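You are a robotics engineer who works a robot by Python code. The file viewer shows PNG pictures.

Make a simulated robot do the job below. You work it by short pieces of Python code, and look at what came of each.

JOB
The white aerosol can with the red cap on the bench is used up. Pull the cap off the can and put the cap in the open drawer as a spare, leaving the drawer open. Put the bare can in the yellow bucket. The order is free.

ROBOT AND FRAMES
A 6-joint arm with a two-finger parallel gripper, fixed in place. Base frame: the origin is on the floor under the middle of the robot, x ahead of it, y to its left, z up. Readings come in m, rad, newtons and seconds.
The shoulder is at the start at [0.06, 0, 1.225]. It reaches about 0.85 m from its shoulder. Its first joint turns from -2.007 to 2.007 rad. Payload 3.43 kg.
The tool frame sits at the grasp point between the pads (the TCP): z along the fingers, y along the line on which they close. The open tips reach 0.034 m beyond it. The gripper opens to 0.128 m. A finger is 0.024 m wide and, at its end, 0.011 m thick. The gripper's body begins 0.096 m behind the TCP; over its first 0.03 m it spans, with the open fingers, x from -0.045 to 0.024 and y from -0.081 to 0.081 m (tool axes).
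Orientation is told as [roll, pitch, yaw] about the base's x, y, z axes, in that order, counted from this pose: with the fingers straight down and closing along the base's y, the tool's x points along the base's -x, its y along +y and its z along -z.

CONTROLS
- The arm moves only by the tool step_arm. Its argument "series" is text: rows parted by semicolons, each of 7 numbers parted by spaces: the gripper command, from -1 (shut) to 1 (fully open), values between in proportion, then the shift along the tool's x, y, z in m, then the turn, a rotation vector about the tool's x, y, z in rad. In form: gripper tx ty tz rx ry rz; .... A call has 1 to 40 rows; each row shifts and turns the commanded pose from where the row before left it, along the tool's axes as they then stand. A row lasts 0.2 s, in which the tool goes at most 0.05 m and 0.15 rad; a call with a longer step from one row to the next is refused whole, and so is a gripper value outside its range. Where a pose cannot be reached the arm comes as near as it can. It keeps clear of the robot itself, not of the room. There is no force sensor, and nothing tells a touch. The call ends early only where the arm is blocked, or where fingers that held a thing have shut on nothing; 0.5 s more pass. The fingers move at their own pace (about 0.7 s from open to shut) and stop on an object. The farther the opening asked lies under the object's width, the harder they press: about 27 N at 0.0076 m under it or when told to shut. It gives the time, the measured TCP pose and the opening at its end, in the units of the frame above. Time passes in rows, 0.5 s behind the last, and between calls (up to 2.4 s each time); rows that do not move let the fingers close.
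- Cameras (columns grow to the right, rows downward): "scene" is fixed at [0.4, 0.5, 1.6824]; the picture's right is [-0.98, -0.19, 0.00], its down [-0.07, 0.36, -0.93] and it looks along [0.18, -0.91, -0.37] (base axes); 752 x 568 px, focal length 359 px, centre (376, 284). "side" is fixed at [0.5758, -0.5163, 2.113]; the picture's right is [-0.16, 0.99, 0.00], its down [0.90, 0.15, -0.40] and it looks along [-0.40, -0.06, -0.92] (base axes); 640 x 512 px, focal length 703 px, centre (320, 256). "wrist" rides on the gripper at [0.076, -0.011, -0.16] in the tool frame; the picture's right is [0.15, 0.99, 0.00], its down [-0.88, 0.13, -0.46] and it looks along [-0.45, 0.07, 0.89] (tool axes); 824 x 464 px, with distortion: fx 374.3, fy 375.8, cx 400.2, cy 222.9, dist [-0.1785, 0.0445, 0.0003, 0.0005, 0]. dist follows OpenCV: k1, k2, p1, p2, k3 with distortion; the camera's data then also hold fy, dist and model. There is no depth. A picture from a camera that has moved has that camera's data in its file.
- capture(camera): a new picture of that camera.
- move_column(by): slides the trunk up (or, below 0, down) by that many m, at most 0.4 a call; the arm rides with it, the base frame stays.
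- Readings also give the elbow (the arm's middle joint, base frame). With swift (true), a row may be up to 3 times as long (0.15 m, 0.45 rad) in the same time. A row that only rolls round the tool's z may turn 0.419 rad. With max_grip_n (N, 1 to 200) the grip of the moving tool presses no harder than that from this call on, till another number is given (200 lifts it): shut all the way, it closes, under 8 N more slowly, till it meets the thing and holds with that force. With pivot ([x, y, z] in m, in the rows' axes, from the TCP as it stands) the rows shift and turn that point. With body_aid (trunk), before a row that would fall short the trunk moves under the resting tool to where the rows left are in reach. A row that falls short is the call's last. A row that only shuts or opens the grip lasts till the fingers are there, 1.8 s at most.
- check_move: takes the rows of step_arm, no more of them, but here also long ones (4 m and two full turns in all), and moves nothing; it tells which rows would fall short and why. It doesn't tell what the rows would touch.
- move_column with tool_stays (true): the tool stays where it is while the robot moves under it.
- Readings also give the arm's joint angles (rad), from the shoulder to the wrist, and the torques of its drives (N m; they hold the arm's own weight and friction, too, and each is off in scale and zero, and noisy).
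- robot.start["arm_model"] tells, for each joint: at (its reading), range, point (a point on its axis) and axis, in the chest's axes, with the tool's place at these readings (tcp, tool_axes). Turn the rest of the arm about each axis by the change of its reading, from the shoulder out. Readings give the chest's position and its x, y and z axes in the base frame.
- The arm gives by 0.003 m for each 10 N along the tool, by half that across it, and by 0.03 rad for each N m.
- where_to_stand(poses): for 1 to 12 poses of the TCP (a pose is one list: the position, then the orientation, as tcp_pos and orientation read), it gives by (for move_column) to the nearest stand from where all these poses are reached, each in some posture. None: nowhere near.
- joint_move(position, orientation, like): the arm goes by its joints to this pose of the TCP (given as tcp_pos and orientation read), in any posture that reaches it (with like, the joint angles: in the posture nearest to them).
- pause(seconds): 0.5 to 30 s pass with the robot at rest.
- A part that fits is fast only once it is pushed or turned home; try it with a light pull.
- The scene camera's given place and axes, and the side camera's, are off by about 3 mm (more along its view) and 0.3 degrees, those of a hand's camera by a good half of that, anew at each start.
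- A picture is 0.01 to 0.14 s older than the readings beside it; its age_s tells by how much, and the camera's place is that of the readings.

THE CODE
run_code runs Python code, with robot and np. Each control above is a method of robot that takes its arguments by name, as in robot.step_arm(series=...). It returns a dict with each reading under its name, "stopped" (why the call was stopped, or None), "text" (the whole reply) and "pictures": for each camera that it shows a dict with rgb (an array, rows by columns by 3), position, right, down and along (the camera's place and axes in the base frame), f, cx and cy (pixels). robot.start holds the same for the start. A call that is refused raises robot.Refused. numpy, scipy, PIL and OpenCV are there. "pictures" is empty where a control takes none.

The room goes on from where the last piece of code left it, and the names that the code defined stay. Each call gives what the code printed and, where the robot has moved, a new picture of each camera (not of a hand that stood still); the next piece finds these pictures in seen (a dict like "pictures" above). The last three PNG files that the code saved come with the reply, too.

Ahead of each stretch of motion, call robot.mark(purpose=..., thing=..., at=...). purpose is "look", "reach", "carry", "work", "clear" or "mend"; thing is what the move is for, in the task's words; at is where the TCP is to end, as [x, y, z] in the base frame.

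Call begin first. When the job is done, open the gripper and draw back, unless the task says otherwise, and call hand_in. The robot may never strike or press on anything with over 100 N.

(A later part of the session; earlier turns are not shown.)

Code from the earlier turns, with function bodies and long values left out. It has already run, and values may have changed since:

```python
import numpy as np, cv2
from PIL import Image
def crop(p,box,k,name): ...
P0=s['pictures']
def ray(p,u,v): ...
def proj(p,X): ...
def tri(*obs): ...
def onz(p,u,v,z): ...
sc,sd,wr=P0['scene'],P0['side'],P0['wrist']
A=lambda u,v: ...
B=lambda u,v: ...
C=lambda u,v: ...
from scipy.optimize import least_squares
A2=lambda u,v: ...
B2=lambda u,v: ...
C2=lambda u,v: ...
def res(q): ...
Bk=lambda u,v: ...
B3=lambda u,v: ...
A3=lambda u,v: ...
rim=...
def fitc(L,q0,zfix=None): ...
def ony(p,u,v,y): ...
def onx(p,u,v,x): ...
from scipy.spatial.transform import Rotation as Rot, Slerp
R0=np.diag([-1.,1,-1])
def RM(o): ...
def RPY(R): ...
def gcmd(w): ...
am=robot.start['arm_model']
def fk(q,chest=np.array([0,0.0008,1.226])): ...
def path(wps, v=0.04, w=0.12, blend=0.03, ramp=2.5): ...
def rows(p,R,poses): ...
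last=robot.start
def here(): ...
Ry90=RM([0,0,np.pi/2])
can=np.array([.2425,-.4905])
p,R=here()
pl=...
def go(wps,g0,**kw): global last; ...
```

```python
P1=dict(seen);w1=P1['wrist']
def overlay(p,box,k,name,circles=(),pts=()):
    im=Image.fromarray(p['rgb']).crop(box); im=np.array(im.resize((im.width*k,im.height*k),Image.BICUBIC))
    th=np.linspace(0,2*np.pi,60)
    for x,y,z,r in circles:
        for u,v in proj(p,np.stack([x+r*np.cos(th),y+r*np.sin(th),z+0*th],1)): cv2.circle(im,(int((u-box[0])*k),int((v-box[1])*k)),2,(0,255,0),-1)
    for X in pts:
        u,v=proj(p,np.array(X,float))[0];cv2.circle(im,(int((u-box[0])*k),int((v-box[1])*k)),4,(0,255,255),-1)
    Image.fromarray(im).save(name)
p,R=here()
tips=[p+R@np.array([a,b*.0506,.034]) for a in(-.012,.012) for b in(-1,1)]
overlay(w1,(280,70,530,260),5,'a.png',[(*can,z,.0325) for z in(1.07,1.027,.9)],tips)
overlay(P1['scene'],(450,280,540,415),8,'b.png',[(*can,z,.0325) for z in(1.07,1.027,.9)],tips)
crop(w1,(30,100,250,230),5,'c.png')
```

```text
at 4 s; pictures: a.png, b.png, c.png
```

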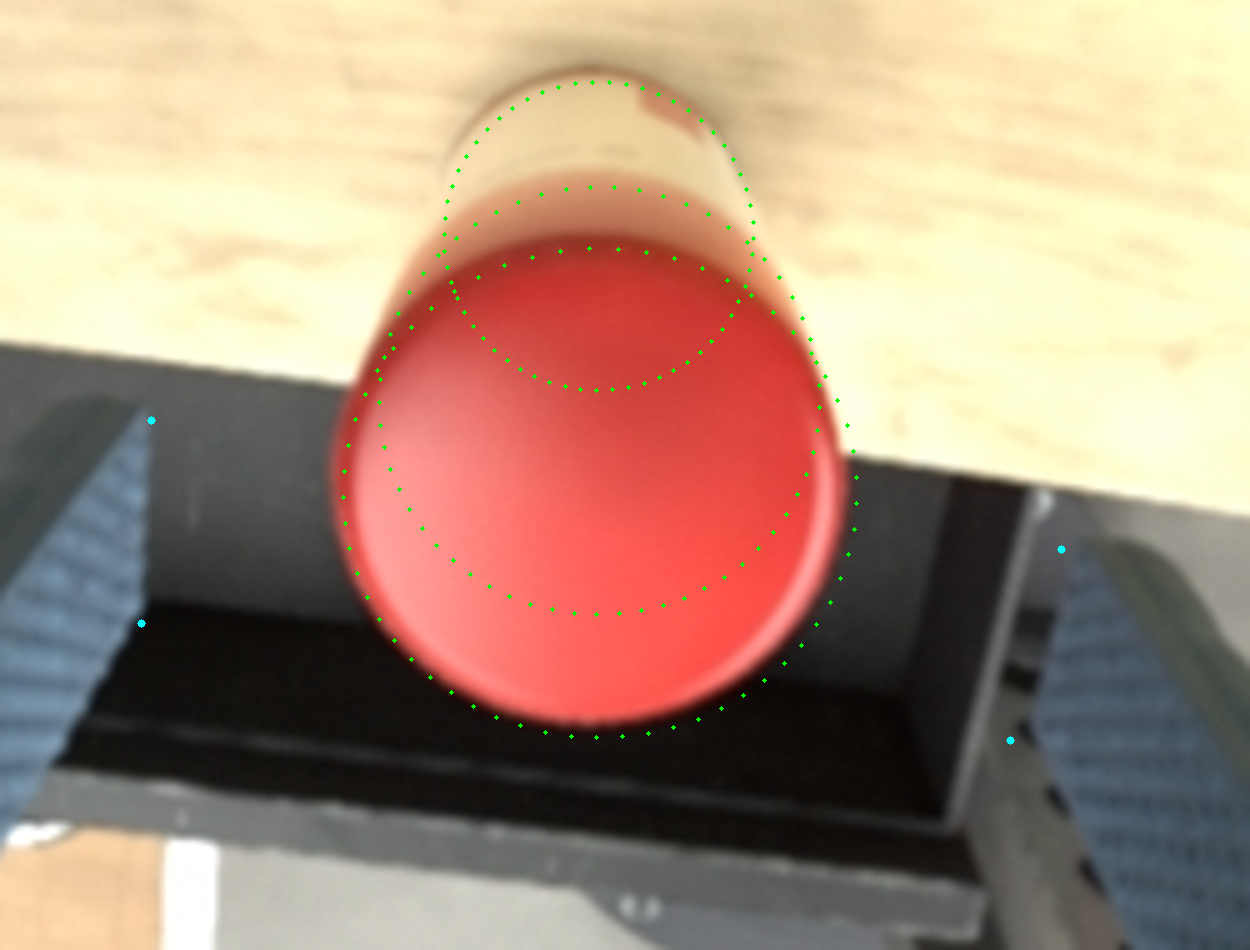

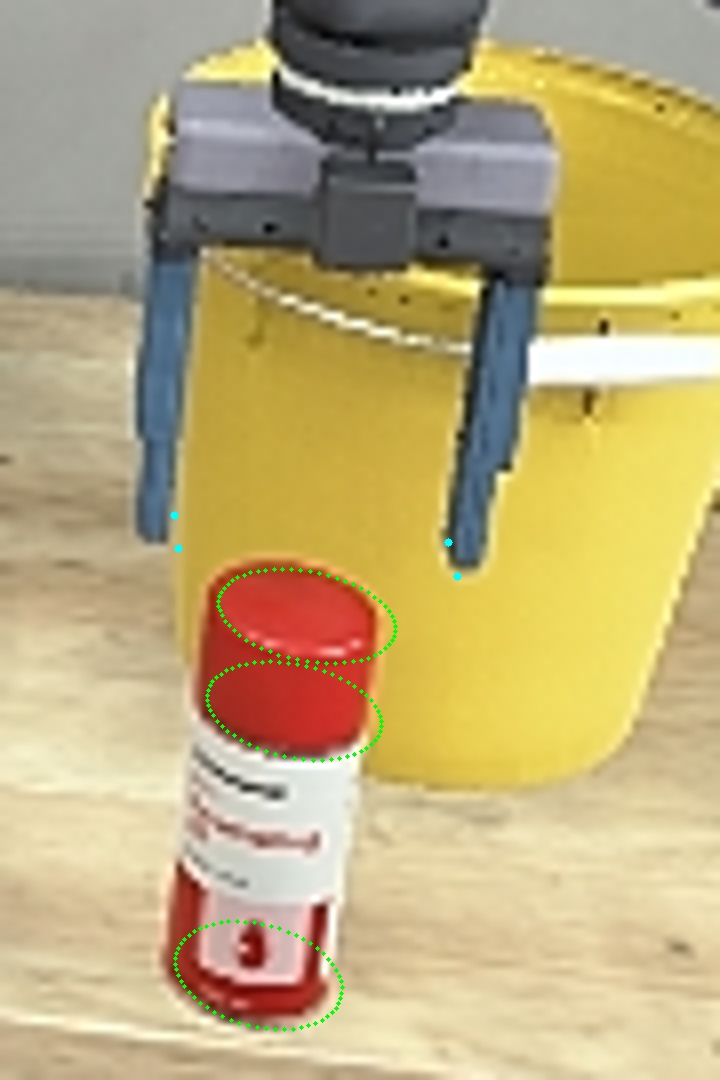

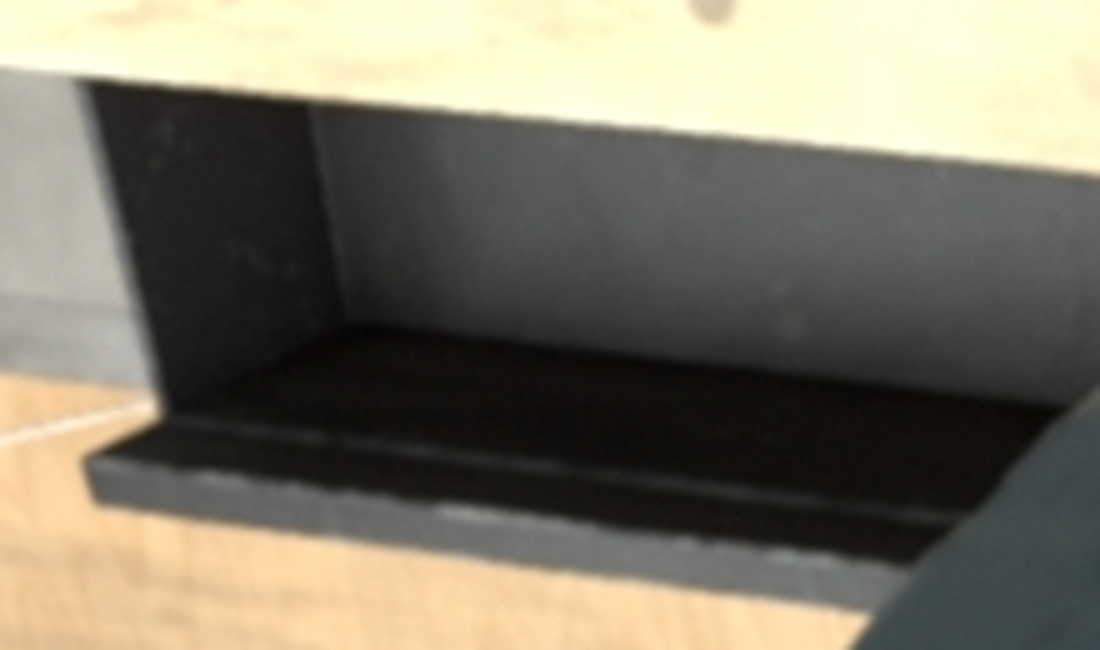

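```python
print('floor corner',tri((w1,461,208.4),B3(472,222)), ony(w1,100,164.4,-.329),ony(w1,461,208.4,-.329),onx(w1,100,164.4,.737))
print('front top',tri((w1,30+85/5,100+460/5),A3(92,265)),onz(w1,47,192,.855),onz(w1,49,200,.855))
can=np.array([.2443,-.4907])
go([([*can,1.069],Ry90,gcmd(.09))],gcmd(.10),v=0.025)
last=robot.step_arm(series='-1 0 0 0 0 0 0');print(last['text'])
```

```text
floor corner (array([ 0.1143, -0.3259,  0.7339]), [0.0015, 0.0015]) [ 0.7365 -0.329   0.7483] [ 0.1172 -0.329   0.7397] [ 0.737  -0.3287  0.7477]
front top (array([ 0.7513, -0.3198,  0.8522]), [0.0011, 0.0011]) [ 0.7467 -0.3213  0.855 ] [ 0.7473 -0.3082  0.855 ]
t: 5.1
tcp_pos: [0.2435, -0.4897, 1.0692]
orientation: [0.002, 0.004, 1.568]
width: 0.0908
joint angles: [1.213, 0.77, 0.0, 1.225, -0.003, 1.143, -2.78]
joint torques: [-0.35, -15.42, 0.61, -6.48, 0.04, -0.13, -0.13]
elbow: [0.1412, -0.2156, 1.4129]
joints allow a turn about the tool's z of: [5.76, -0.175]
trunk travel left (down, up): [-0.905, 0.085]
chest position: [0.0001, 0.0008, 1.226]
chest axes: [[1.0, 0.0, 0.0], [0.0, 1.0, 0.0], [0.0, 0.0, 1.0]]
t: 6.0
tcp_pos: [0.2439, -0.4897, 1.0692]
orientation: [0.003, 0.003, 1.57]
width: 0.0648
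joint angles: [1.211, 0.77, 0.0, 1.227, -0.005, 1.143, -2.779]
joint torques: [-0.08, -15.48, 0.73, -6.76, -0.01, 0.03, -0.14]
elbow: [0.1436, -0.2147, 1.4129]
joints allow a turn about the tool's z of: [5.76, -0.175]
trunk travel left (down, up): [-0.905, 0.085]
chest position: [0.0002, 0.0008, 1.226]
chest axes: [[1.0, 0.0, -0.0001], [0.0, 1.0, 0.0], [0.0001, 0.0, 1.0]]
at 6 s; pictures: scene, wrist, side
```

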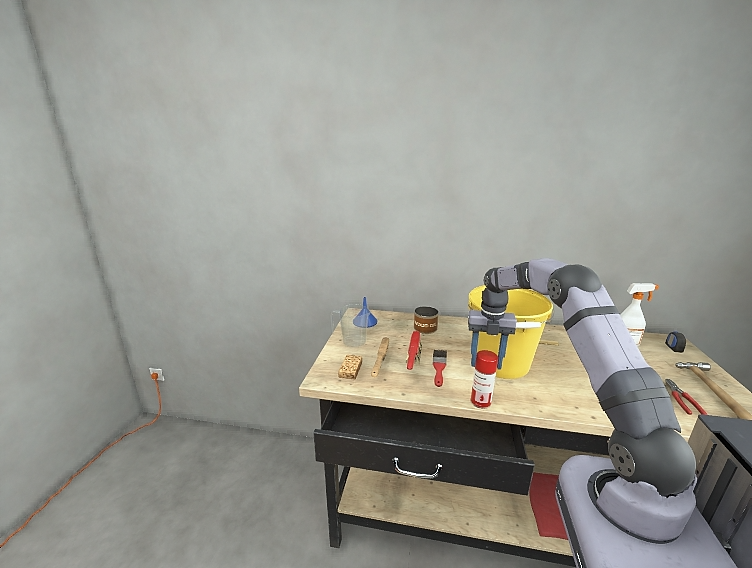

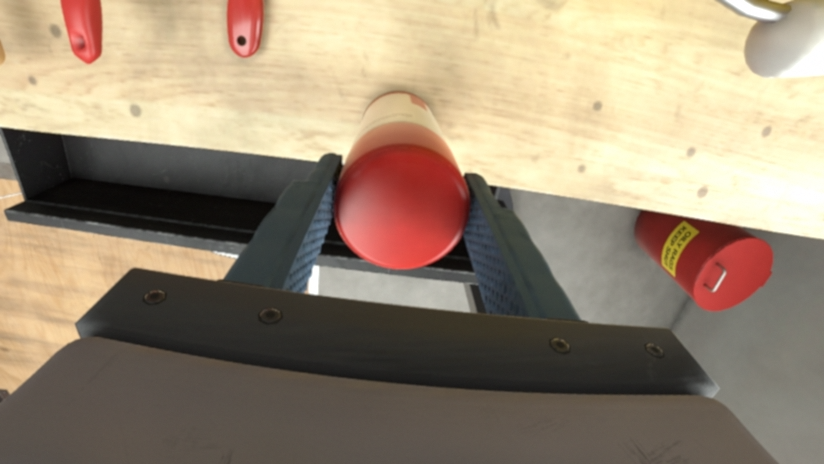

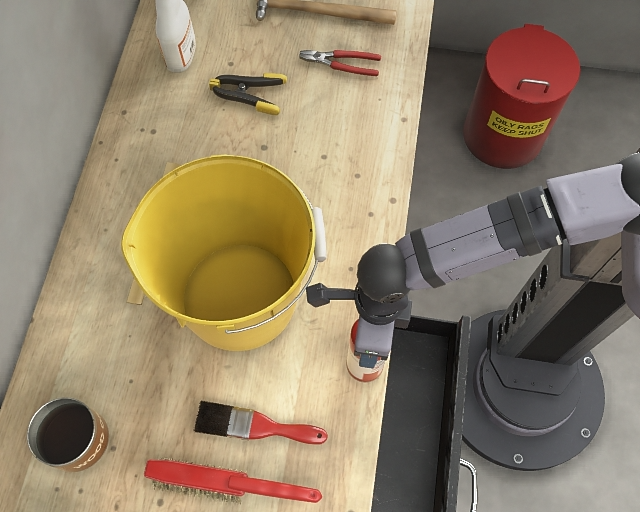

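```python
P2=dict(seen)
robot.mark(purpose='work',thing='red cap: pull it off the can',at=[.244,-.490,1.13])
p,R=here()
go([(p+[0,0,.02],R,-1)],-1,v=0.007,ramp=1.5)
c=robot.capture(camera='scene')['pictures']['scene']
crop(c,(450,310,530,415),10,'a.png')
crop(P2['scene'],(450,310,530,415),10,'b.png')
```

```text
t: 7.2
tcp_pos: [0.244, -0.4898, 1.0889]
orientation: [0.002, 0.003, 1.57]
width: 0.0648
joint angles: [1.211, 0.749, 0.0, 1.196, -0.003, 1.194, -2.779]
joint torques: [-0.26, -17.65, 0.58, -7.95, 0.06, 0.01, -0.17]
elbow: [0.1393, -0.2133, 1.4225]
joints allow a turn about the tool's z of: [5.76, -0.175]
trunk travel left (down, up): [-0.905, 0.085]
chest position: [0.0002, 0.0007, 1.226]
chest axes: [[1.0, 0.0, -0.0001], [0.0, 1.0, 0.0001], [0.0001, -0.0001, 1.0]]
at 7 s; pictures: scene, wrist, side, a.png, b.png
```

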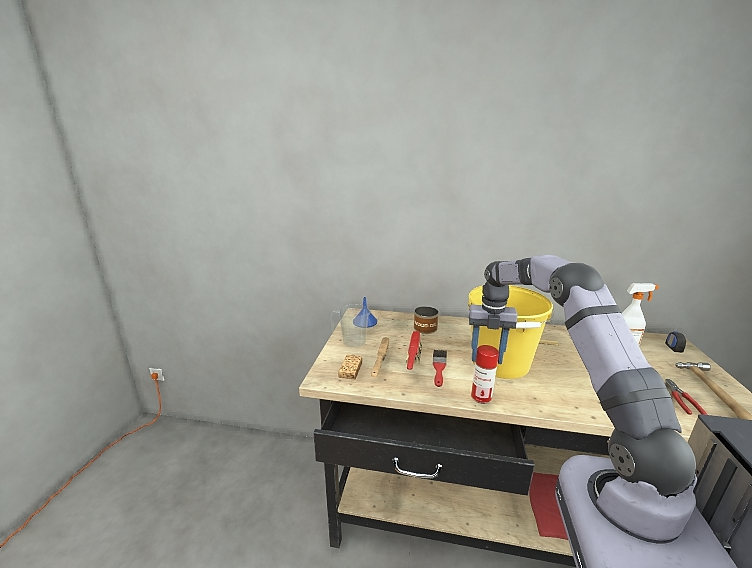

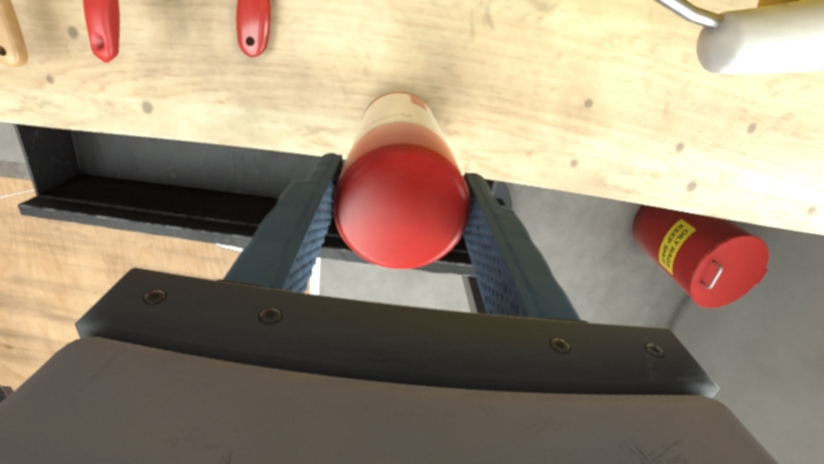

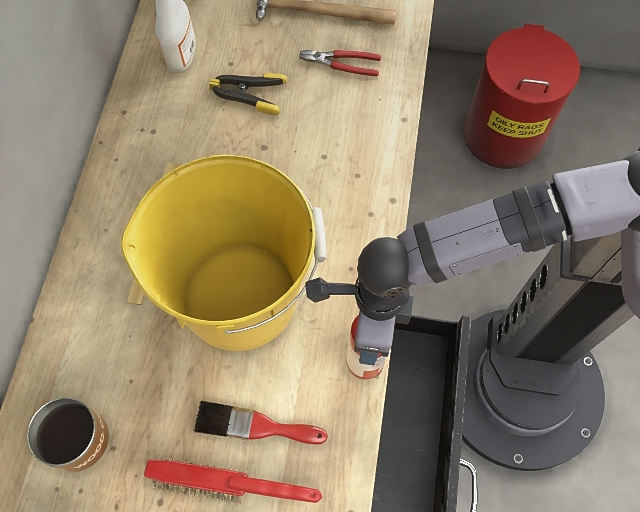

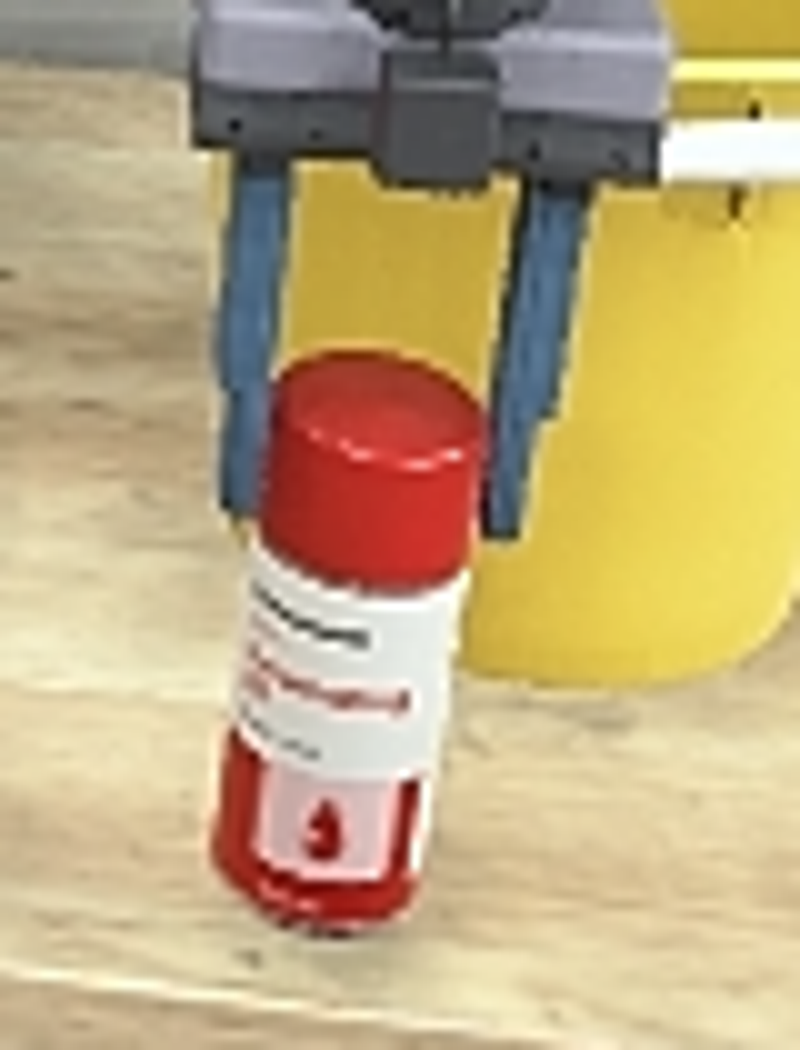

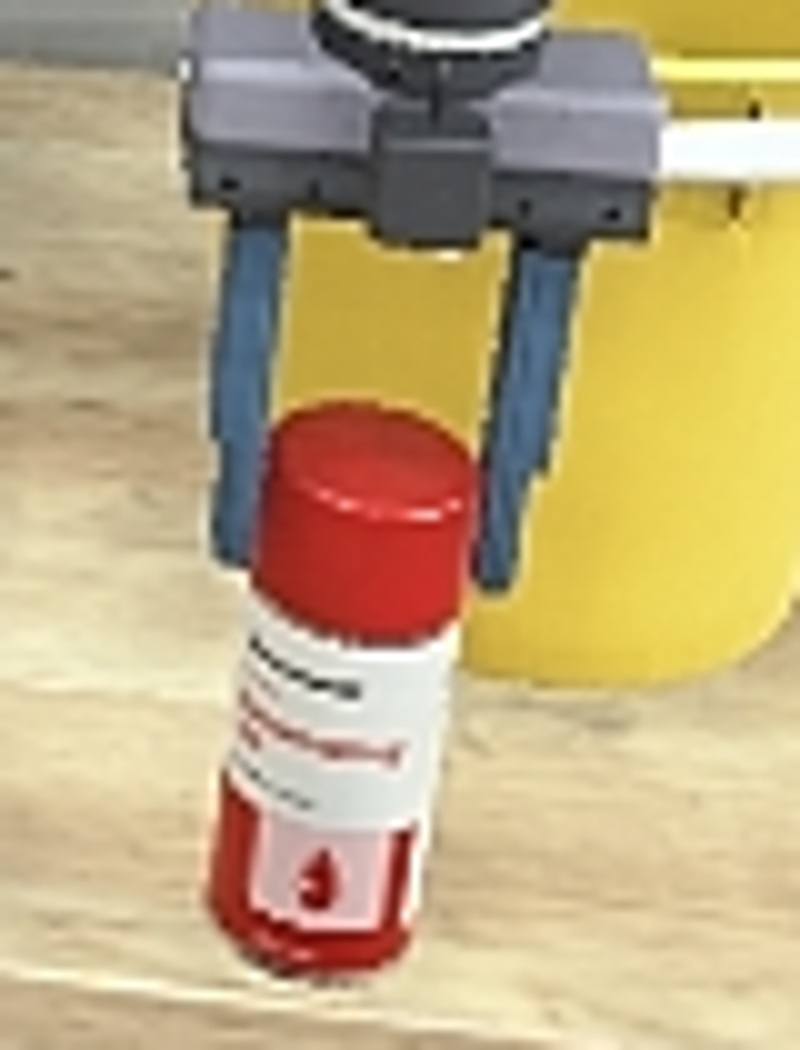

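```python
P3=dict(seen)
views={'w0':P0['wrist'],'w1':P1['wrist'],'w2':P2['wrist'],'w3':P3['wrist'],'sd':sd,'sc':sc}
kn=[(569,96),(556,151),(654,136),(719,119),(667,172),(172,99),(108,33),(83,75)]
for u,v in kn:
    X=onz(w1,u,v,.9);print(X,{k:proj(p,X)[0].round(1).tolist() for k,p in views.items()})
def cropg(p,box,k,name,g=0.55):
    im=Image.fromarray((255*(p['rgb']/255.)**g).astype(np.uint8)).crop(box); im.resize((im.width*k,im.height*k),Image.BICUBIC).save(name)
cropg(w1,(430,155,510,265),10,'a.png')
cropg(sd,(385,305,480,350),12,'b.png')
cropg(P3['wrist'],(0,115,120,225),10,'c.png')
```

```text
[ 0.0687 -0.544   0.9   ] {'w0': [291.0, 31.7], 'w1': [569.0, 96.0], 'w2': [596.1, 105.0], 'w3': [588.6, 101.4], 'sd': [348.7, 270.1], 'sc': [535.7, 397.9]}
[ 0.065 -0.483  0.9  ] {'w0': [326.8, 33.3], 'w1': [556.0, 151.0], 'w2': [579.5, 168.2], 'w3': [573.3, 162.0], 'sd': [381.4, 273.1], 'sc': [541.1, 410.7]}
[-0.0498 -0.5226  0.9   ] {'w0': [309.6, -41.9], 'w1': [654.0, 136.0], 'w2': [689.6, 150.5], 'w3': [679.6, 145.2], 'sd': [368.5, 215.9], 'sc': [576.7, 407.0]}
[-0.1292 -0.5598  0.9   ] {'w0': [291.1, -97.2], 'w1': [719.0, 119.0], 'w2': [764.3, 130.2], 'w3': [751.0, 125.8], 'sd': [355.2, 177.9], 'sc': [599.6, 402.4]}
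[-0.087  -0.4845  0.9   ] {'w0': [335.6, -63.8], 'w1': [667.0, 172.0], 'w2': [701.7, 190.6], 'w3': [692.1, 184.1], 'sd': [390.4, 201.9], 'sc': [593.8, 416.9]}
[ 0.4937 -0.4828  0.9   ] {'w0': [312.6, 252.5], 'w1': [172.0, 99.0], 'w2': [135.6, 109.6], 'w3': [148.2, 106.0], 'sd': [348.5, 514.6], 'sc': [404.8, 393.6]}
[ 0.5663 -0.5481  0.9   ] {'w0': [282.7, 276.3], 'w1': [108.0, 33.0], 'w2': [56.7, 31.6], 'w3': [74.8, 32.2], 'sd': [301.2, 555.6], 'sc': [386.5, 379.3]}
[ 0.6052 -0.5016  0.9   ] {'w0': [303.0, 293.0], 'w1': [83.0, 75.0], 'w2': [31.3, 80.6], 'w3': [49.5, 79.0], 'sd': [326.3, 587.5], 'sc': [373.2, 386.1]}
at 7 s; pictures: a.png, b.png, c.png
```

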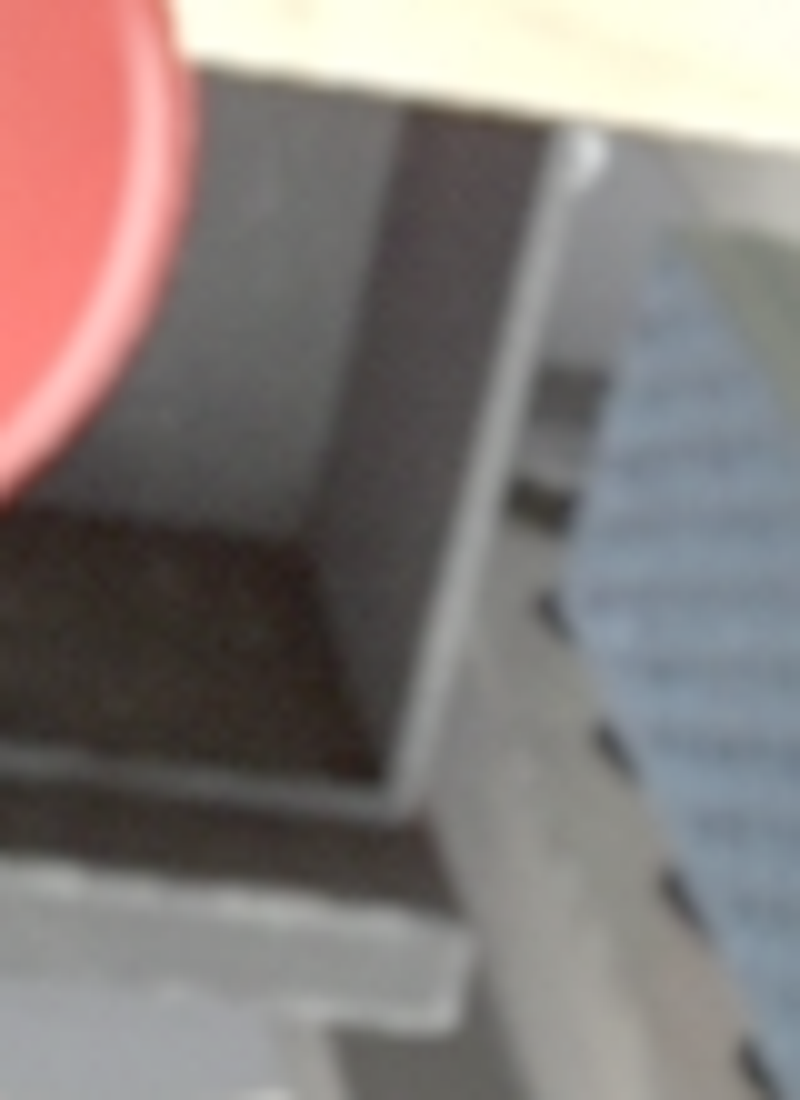

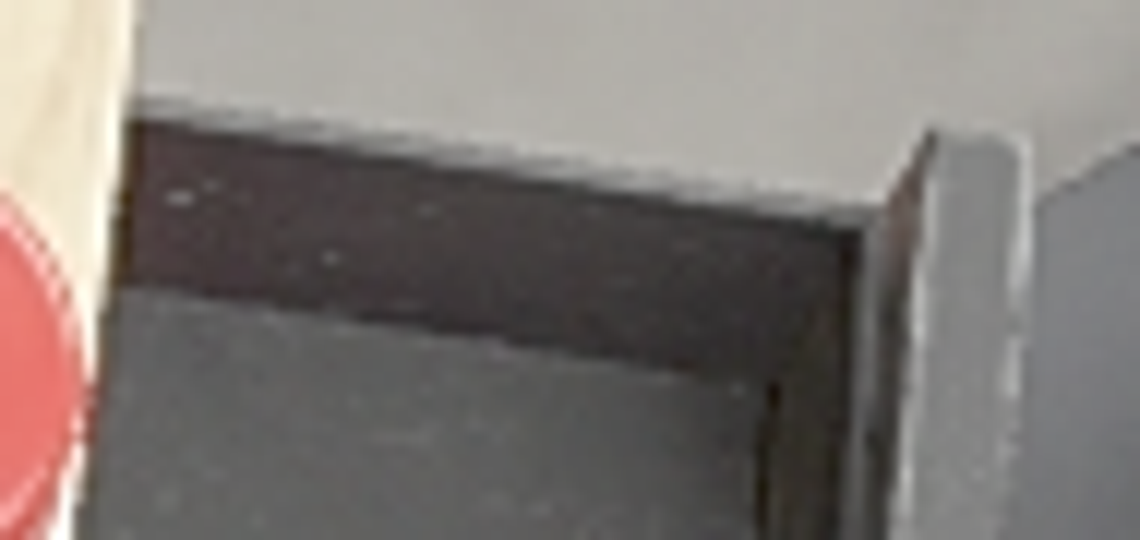

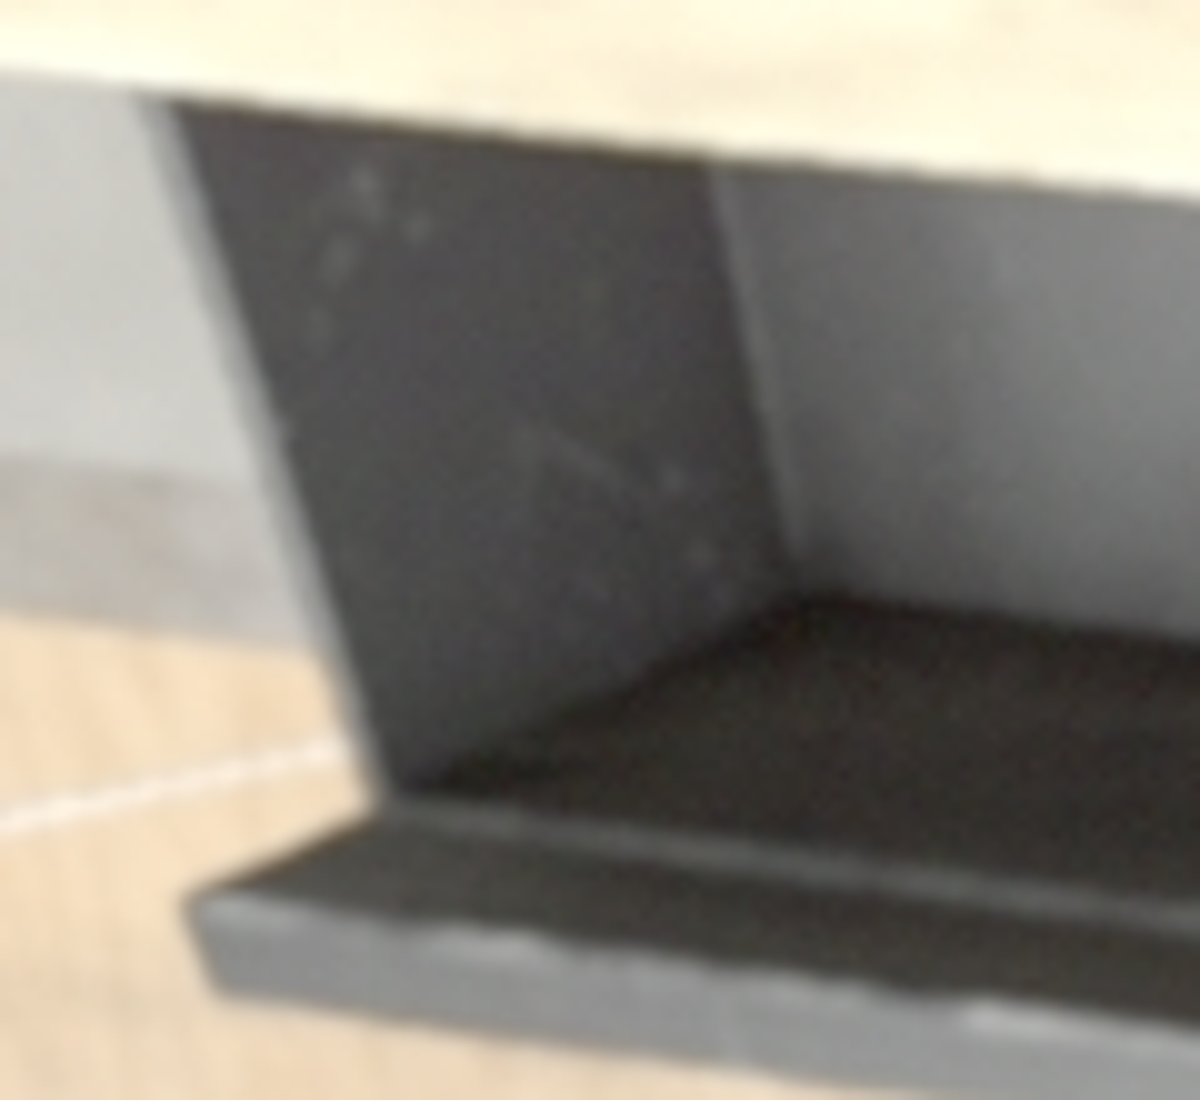

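```python
def blob(p,u,v,r=5):
    g=p['rgb'][...,0].astype(float)
    for _ in range(3):
        a,b=int(u),int(v);W=g[b-r:b+r+1,a-r:a+r+1];d=np.percentile(W,80)-W;d=np.clip(d-0.5*d.max(),0,None)
        yy,xx=np.mgrid[b-r:b+r+1,a-r:a+r+1];u,v=(d*xx).sum()/d.sum()+.5,(d*yy).sum()/d.sum()+.5
    return u,v
K=[{'w0':(294,30),'w1':(569,96),'w2':(597,105),'w3':(589,103),'sd':(349,270)},
   {'w0':(329,31),'w1':(556,151),'w2':(581,167),'w3':(574,162),'sd':(381,273)},
   {'w1':(654,136),'w2':(691,152),'w3':(680,147),'sd':(371,214)},
   {'w1':(719,119),'w2':(766,132),'w3':(752,128),'sd':(356,175)},
   {'w1':(667,172),'w2':(702,192),'w3':(692,186),'sd':(391,200),'sc':(593.5,417.5)},
   {'w0':(314.5,251),'w1':(172,99),'w2':(135,110),'w3':(147,107),'sc':(403.3,394.3)},
   {'w0':(284,275),'w1':(108,33),'w2':(56,30),'w3':(74,30),'sc':(385,380)}]
K=[{k:blob(views[k],*uv,r=3 if k in('sc','sd','w0') else 8) for k,uv in d.items()} for d in K]
# drawer model: xi0,xi1 inner walls; yi inner front; zf floor; zw wall top; xf0,xf1,yf0,yf1,zt front panel
D=[(('xi0','yi','zf'),{'w1':(460.8,209.2),'sd':(385+768/12,305+383/12)}),
   (('xi0','yi','zw'),{'w1':(468.7,233.8),'sd':(385+863/12,305+230/12)}),
   (('xi1','yi','zf'),{'w3':(80,173.8),'w1':(100,164.4)}),
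   (('xi1','yi','zw'),{'w3':(39.5,194.2),'w1':(30+165/5,100+408/5)}),
   (('xf0','yf0','zt'),{'w1':(477.8,247.3),'sd':(385+935/12,305+128/12),'w0':(220+782/4,40+103/4),'sc':(300+1398/6,385+452/6)}),
   (('xf1','yf0','zt'),{'w3':(18,204.5),'w1':(46.5,191.6),'sc':(300+92/6,385+263/6)}),
   (('xb','yb','zb'),{'w1':(267.5,41),'w2':(241.5,41),'w3':(250.5,41),'sd':(300+97/5,280+777/5),'w0':(220+241/4,40+641/4),'sc':(290+595/4,260+488/4)})]
names=dict(xi0=.118,xi1=.737,yi=-.329,zf=.745,zw=.83,xf0=.107,xf1=.75,yf0=-.32,zt=.853,xb=.38,yb=-.55,zb=.912,z=.9)
def adj(p,d):
    q=dict(p);M=np.stack([p['right'],p['down'],p['along']],1);M2=M@Rot.from_rotvec(d[:3]).as_matrix()
    q['right'],q['down'],q['along']=M2.T;q['position']=p['position']+M@d[3:];return q
def unpack(x):
    cam={'w':x[0:6],'sd':x[6:12],'sc':x[12:18]};n=dict(zip(names,x[18:18+len(names)]));kk=x[18+len(names):].reshape(-1,2)
    return cam,n,kk
def rs(x):
    cam,n,kk=unpack(x);V={k:adj(p,cam['w' if k[0]=='w' else k]) for k,p in views.items()};o=[]
    for d,xy in zip(K,kk):
        for k,uv in d.items(): o+=list((proj(V[k],[*xy,n['z']])[0]-uv)/.7)
    for nm,d in D:
        for k,uv in d.items(): o+=list((proj(V[k],[n[a] for a in nm])[0]-uv)/.9)
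    for k,s_ in(('w',.6),('sd',1),('sc',1)): o+=list(cam[k]/(s_*np.array([.005,.005,.005,.003,.003,.005])))
    return np.array(o)
x0=np.r_[np.zeros(18),list(names.values()),np.array([onz(w1,*d['w1'],.9)[:2] for d in K]).ravel()]
f=least_squares(rs,x0,loss='soft_l1');cam,DM,kk=unpack(f.x)
sg=np.sqrt(np.diag(np.linalg.inv(f.jac.T@f.jac)))
print({k:(round(v,4),round(s_,4)) for (k,v),s_ in zip(DM.items(),sg[18:])});print({k:v.round(4) for k,v in cam.items()});print(np.abs(f.fun).max(),f.fun.std())
W1=adj(w1,cam['w']);SD=adj(sd,cam['sd']);SC=adj(sc,cam['sc'])
print('edge',onz(W1,450,161.3,DM['z']),onz(SD,385+135/12,305+5,DM['z']))
```

```text
{'xi0': (np.float64(0.1198), np.float64(0.002)), 'xi1': (np.float64(0.7385), np.float64(0.0055)), 'yi': (np.float64(-0.3265), np.float64(0.0025)), 'zf': (np.float64(0.7491), np.float64(0.0071)), 'zw': (np.float64(0.8313), np.float64(0.0062)), 'xf0': (np.float64(0.1103), np.float64(0.0014)), 'xf1': (np.float64(0.7466), np.float64(0.0029)), 'yf0': (np.float64(-0.3213), np.float64(0.0012)), 'zt': (np.float64(0.858), np.float64(0.0038)), 'xb': (np.float64(0.3801), np.float64(0.0012)), 'yb': (np.float64(-0.5489), np.float64(0.0011)), 'zb': (np.float64(0.9155), np.float64(0.0043)), 'z': (np.float64(0.9018), np.float64(0.0035))}
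{'w': array([-0.0036, -0.0006,  0.0031, -0.0007,  0.0019,  0.0005]), 'sd': array([-0.0012,  0.0002,  0.0012,  0.0001,  0.0003,  0.003 ]), 'sc': array([ 0.001 ,  0.0032,  0.0008,  0.001 , -0.    ,  0.0017])}
3.856664173505414 0.7004860244164385
edge [ 0.1814 -0.4485  0.9018] [ 0.1352 -0.4471  0.9018]
at 7 s; pictures: none, as the robot has not moved
```

```python
robot.mark(purpose='carry',thing="aerosol can, to brace it against the drawer's side wall",at=[.156,-.388,.922])
go([([.19,-.398,1.098],Ry90,-1),([.166,-.388,1.03],Ry90,-1),([.157,-.388,.923],Ry90,-1)],-1,v=0.03,blend=0.02)
c=robot.capture(camera='scene')['pictures']['scene'];cropg(c,(470,380,570,500),9,'a.png',.7)
c=robot.capture(camera='wrist')['pictures']['wrist'];cropg(c,(280,40,560,300),4,'b.png',.6)
c=robot.capture(camera='side')['pictures']['side'];cropg(c,(370,260,490,380),8,'c.png',.6)
```

```text
t: 10.2
tcp_pos: [0.1554, -0.388, 0.9248]
orientation: [0.003, -0.004, 1.568]
width: 0.0647
joint angles: [1.326, 0.731, 0.0, 1.906, -0.005, 0.51, -2.89]
joint torques: [-0.5, -14.43, 0.58, -4.77, -0.02, -0.08, -0.1]
elbow: [0.1142, -0.2179, 1.4224]
joints allow a turn about the tool's z of: [5.934, 0.0]
trunk travel left (down, up): [-0.905, 0.085]
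chest position: [0.0002, 0.0006, 1.226]
chest axes: [[1.0, 0.0, -0.0001], [0.0, 1.0, 0.0002], [0.0001, -0.0002, 1.0]]
at 10 s; pictures: scene, wrist, side, a.png, b.png, c.png
```

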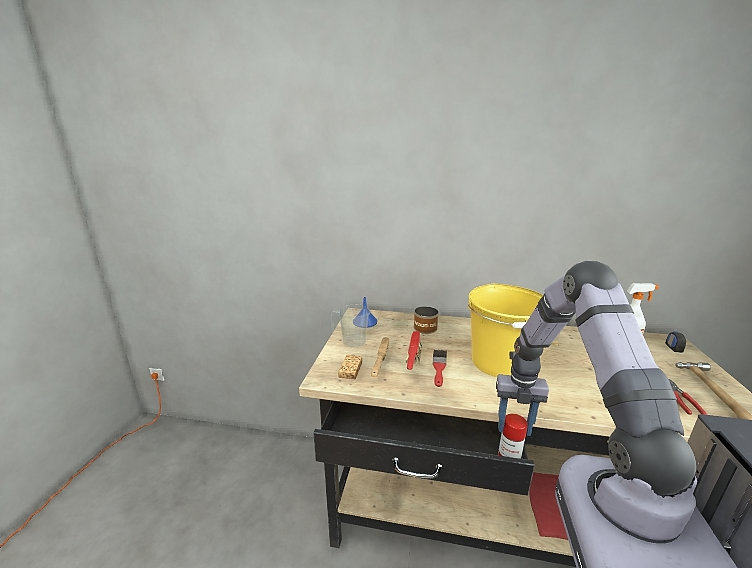

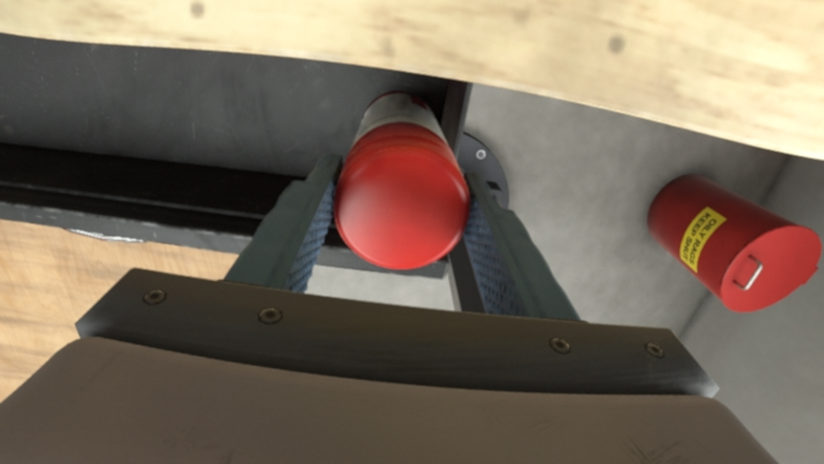

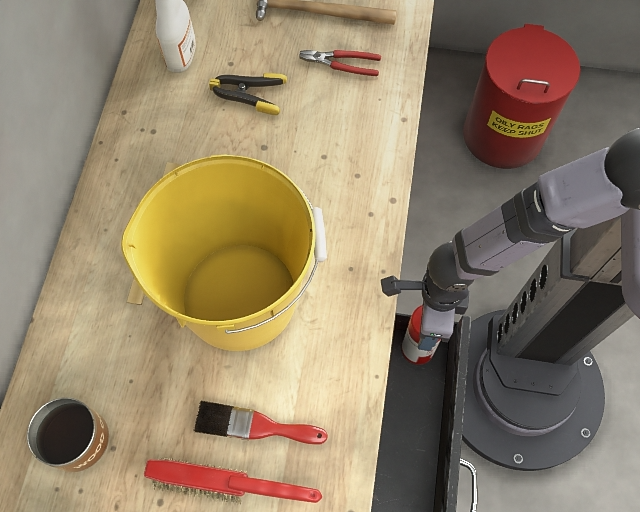

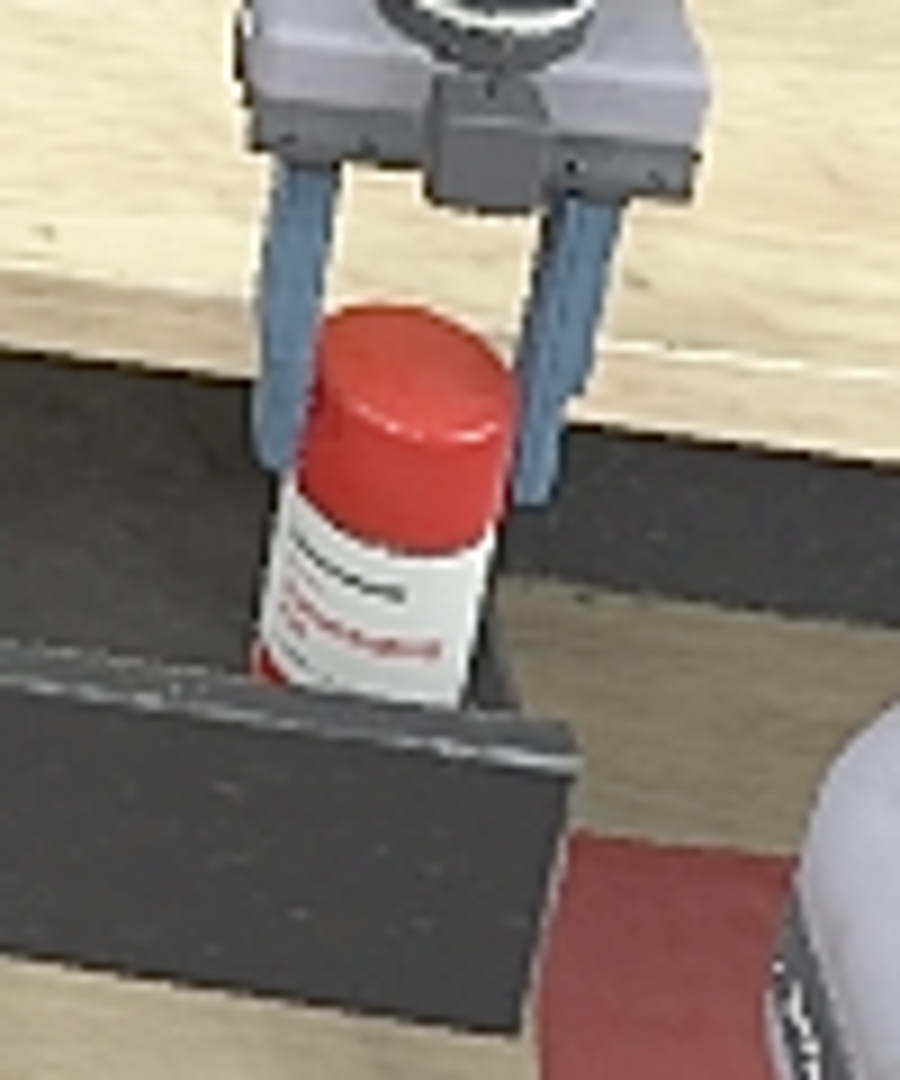

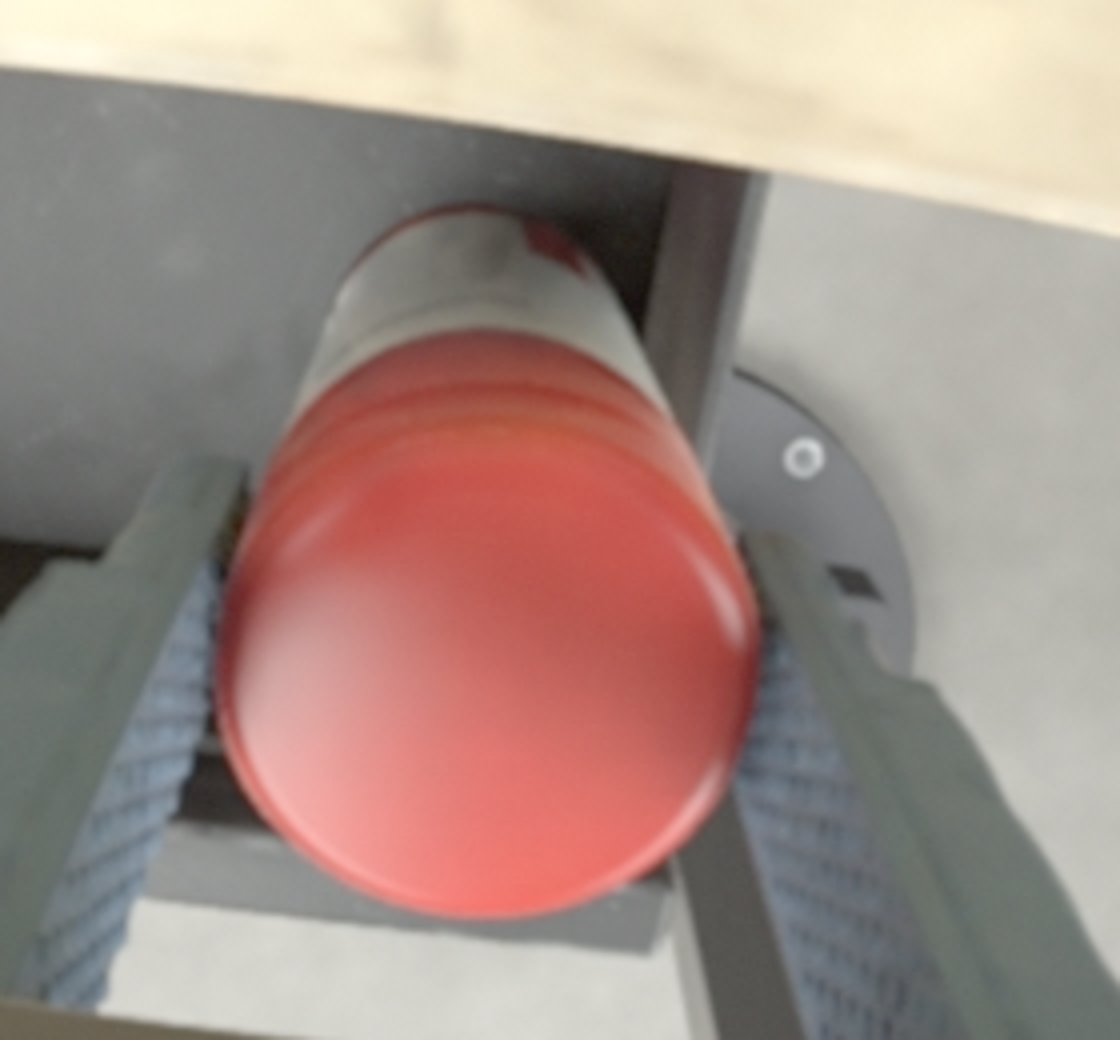

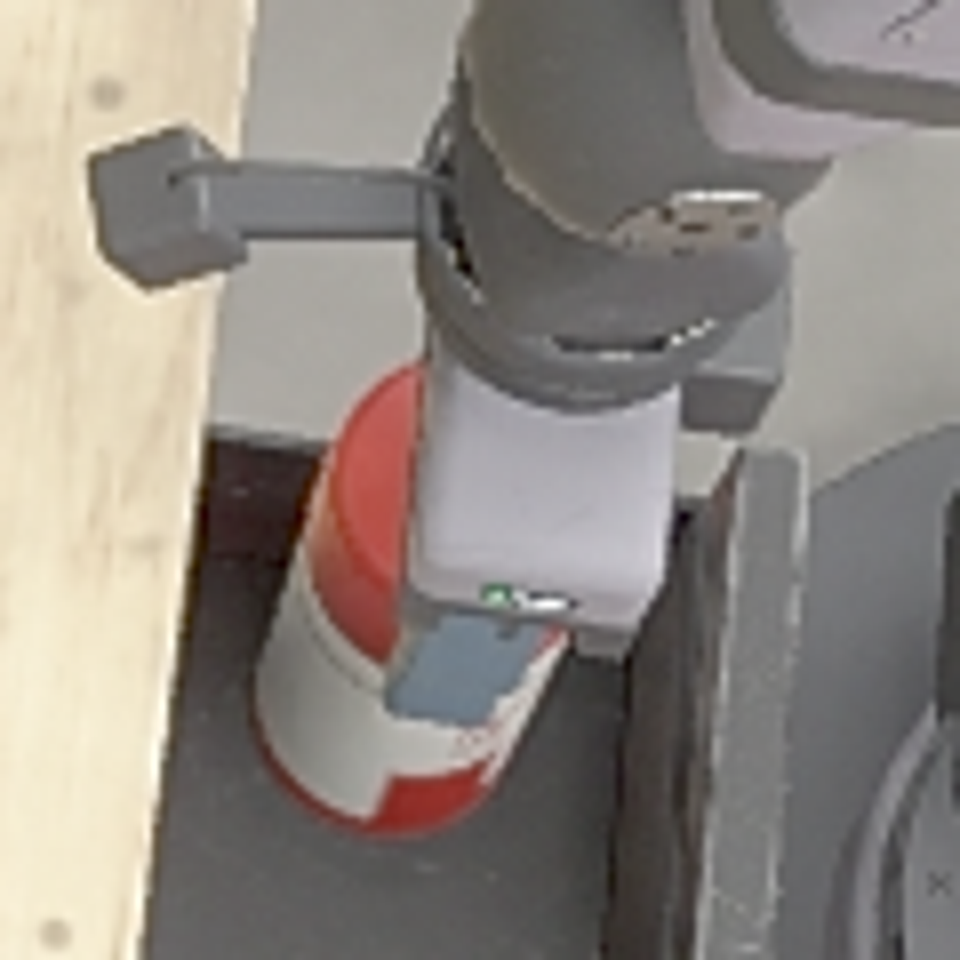

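```python
P4=dict(seen);W4=adj(P4['wrist'],cam['w'])
for z in(.74,.745,.75,.755):print(z,onz(W4,448.75,81.25,z),onz(W4,441.25,123.75,z),onz(W4,280,174.5,z),onz(W4,30,147,z),'|',onz(SD,385+768/12,305+383/12,z),onz(W1,460.8,209.2,z))
for z in(.825,.83,.835):print(z,onz(W4,467.5,83.75,z),onz(W4,454.2,150,z),onz(SD,385+863/12,305+230/12,z))
cropg(P4['wrist'],(0,20,340,260),4,'a.png',.55)
print(onz(W4,280,56.5,.9),onz(W4,560,98.5,.9))
```

```text
0.74 [ 0.1189 -0.432   0.74  ] [ 0.1187 -0.3933  0.74  ] [ 0.2668 -0.3236  0.74  ] [ 0.5566 -0.324   0.74  ] | [ 0.1166 -0.3257  0.74  ] [ 0.1173 -0.3228  0.74  ]
0.745 [ 0.1196 -0.4324  0.745 ] [ 0.1194 -0.3944  0.745 ] [ 0.2653 -0.3257  0.745 ] [ 0.5509 -0.326   0.745 ] | [ 0.1183 -0.3264  0.745 ] [ 0.1185 -0.325   0.745 ]
0.75 [ 0.1204 -0.4329  0.75  ] [ 0.1202 -0.3954  0.75  ] [ 0.2639 -0.3277  0.75  ] [ 0.5453 -0.3281  0.75  ] | [ 0.12   -0.3271  0.75  ] [ 0.1197 -0.3272  0.75  ]
0.755 [ 0.1211 -0.4334  0.755 ] [ 0.1209 -0.3964  0.755 ] [ 0.2624 -0.3298  0.755 ] [ 0.5396 -0.3301  0.755 ] | [ 0.1217 -0.3278  0.755 ] [ 0.121  -0.3293  0.755 ]
0.825 [ 0.1184 -0.4403  0.825 ] [ 0.1184 -0.3937  0.825 ] [ 0.1173 -0.3248  0.825 ]
0.83 [ 0.1194 -0.4407  0.83  ] [ 0.1194 -0.3951  0.83  ] [ 0.1191 -0.3255  0.83  ]
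0.835 [ 0.1203 -0.4412  0.835 ] [ 0.1204 -0.3964  0.835 ] [ 0.1209 -0.3262  0.835 ]
[ 0.2219 -0.4483  0.9   ] [ 0.0859 -0.4484  0.9   ]
at 10 s; pictures: a.png
```

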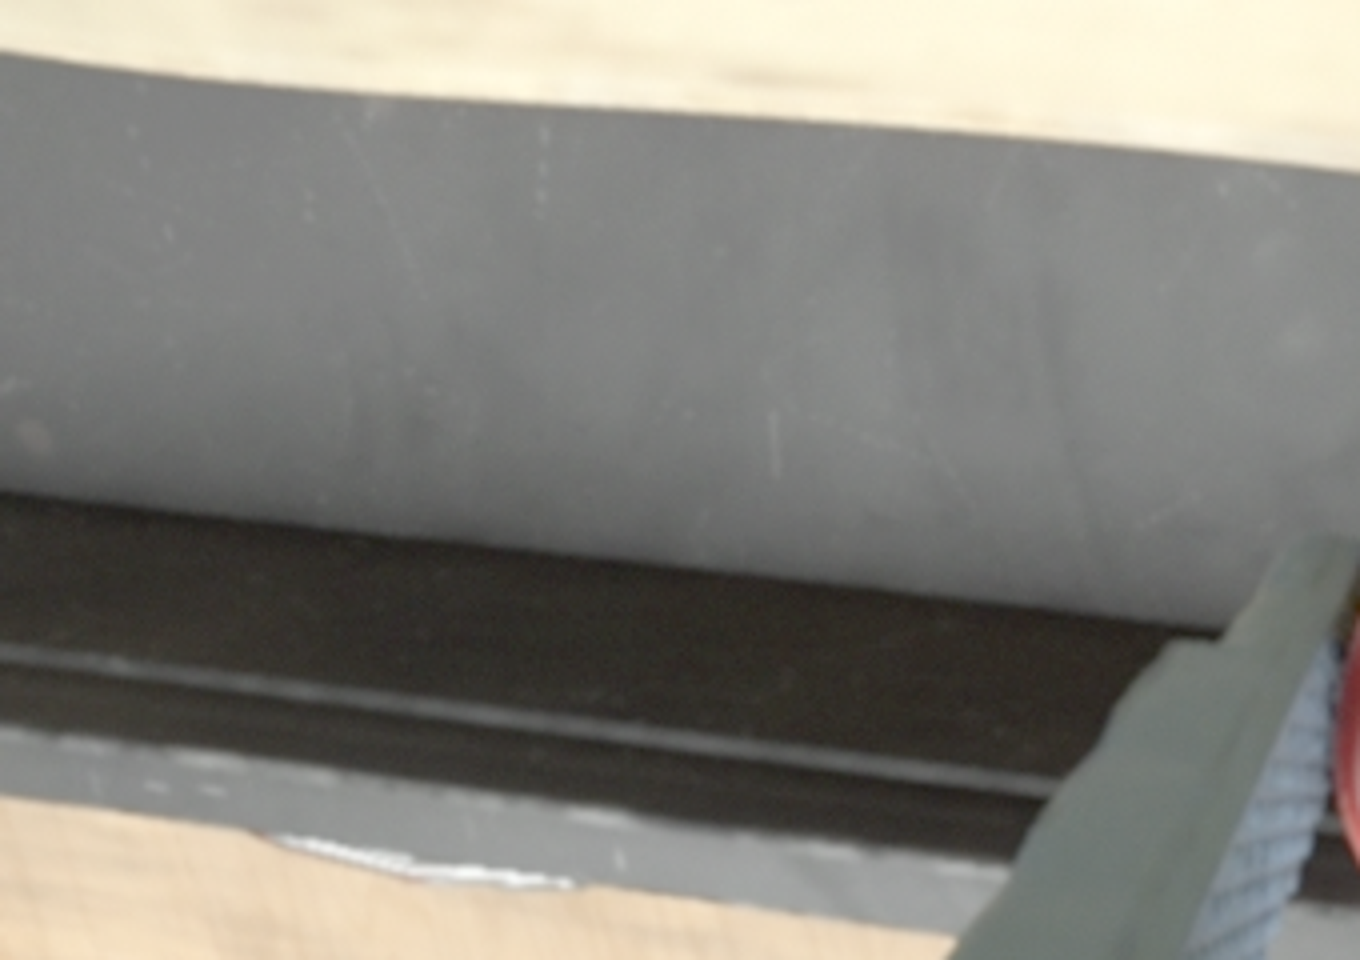

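```python
def jac(q):
    p0,R_,_=fk(q);J=np.zeros((6,7))
    for i in range(7):
        d=np.zeros(7);d[i]=1e-5;p1,R1,_=fk(np.array(q)+d);J[:3,i]=(p1-p0)/1e-5;J[3:,i]=Rot.from_matrix(R1@R_.T).as_rotvec()/1e-5
    return J
tq0=np.array(last['joint torques'])
def wrench(r):
    ix=[0,1,3,4,5,6];return np.linalg.solve(jac(r['joint angles'])[:,ix].T,(np.array(r['joint torques'])-tq0)[ix]).round(2)
robot.mark(purpose='work',thing='red cap: brace the can on the drawer wall and pull the cap off',at=[.148,-.388,.94])
p,R=here()
Rb=Rot.from_rotvec([0,.028,0]).as_matrix()@Rot.from_rotvec([0,0,-.03]).as_matrix()@R
go([(p+[-.003,0,-.004],Rot.from_rotvec([0,0,-.015]).as_matrix()@R,-1),(p+[-.0115,0,-.004],Rb,-1)],-1,v=0.004,ramp=1.5,blend=0.002)
print(wrench(last))
```

```text
t: 11.9
tcp_pos: [0.1473, -0.3898, 0.9226]
orientation: [0.018, 0.002, 1.541]
width: 0.0647
joint angles: [1.342, 0.731, 0.0, 1.913, -0.033, 0.501, -2.855]
joint torques: [2.36, -11.56, 0.64, -3.53, -0.74, 0.48, -0.15]
elbow: [0.1095, -0.218, 1.4206]
joints allow a turn about the tool's z of: [5.76, -0.175]
trunk travel left (down, up): [-0.905, 0.085]
chest position: [0.0006, -0.0004, 1.2254]
chest axes: [[1.0, 0.0, -0.0007], [0.0, 1.0, -0.0001], [0.0007, 0.0001, 1.0]]
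[-6.77 -2.98 -6.06  0.93 -0.17  0.04]
at 12 s; pictures: scene, wrist, side
```

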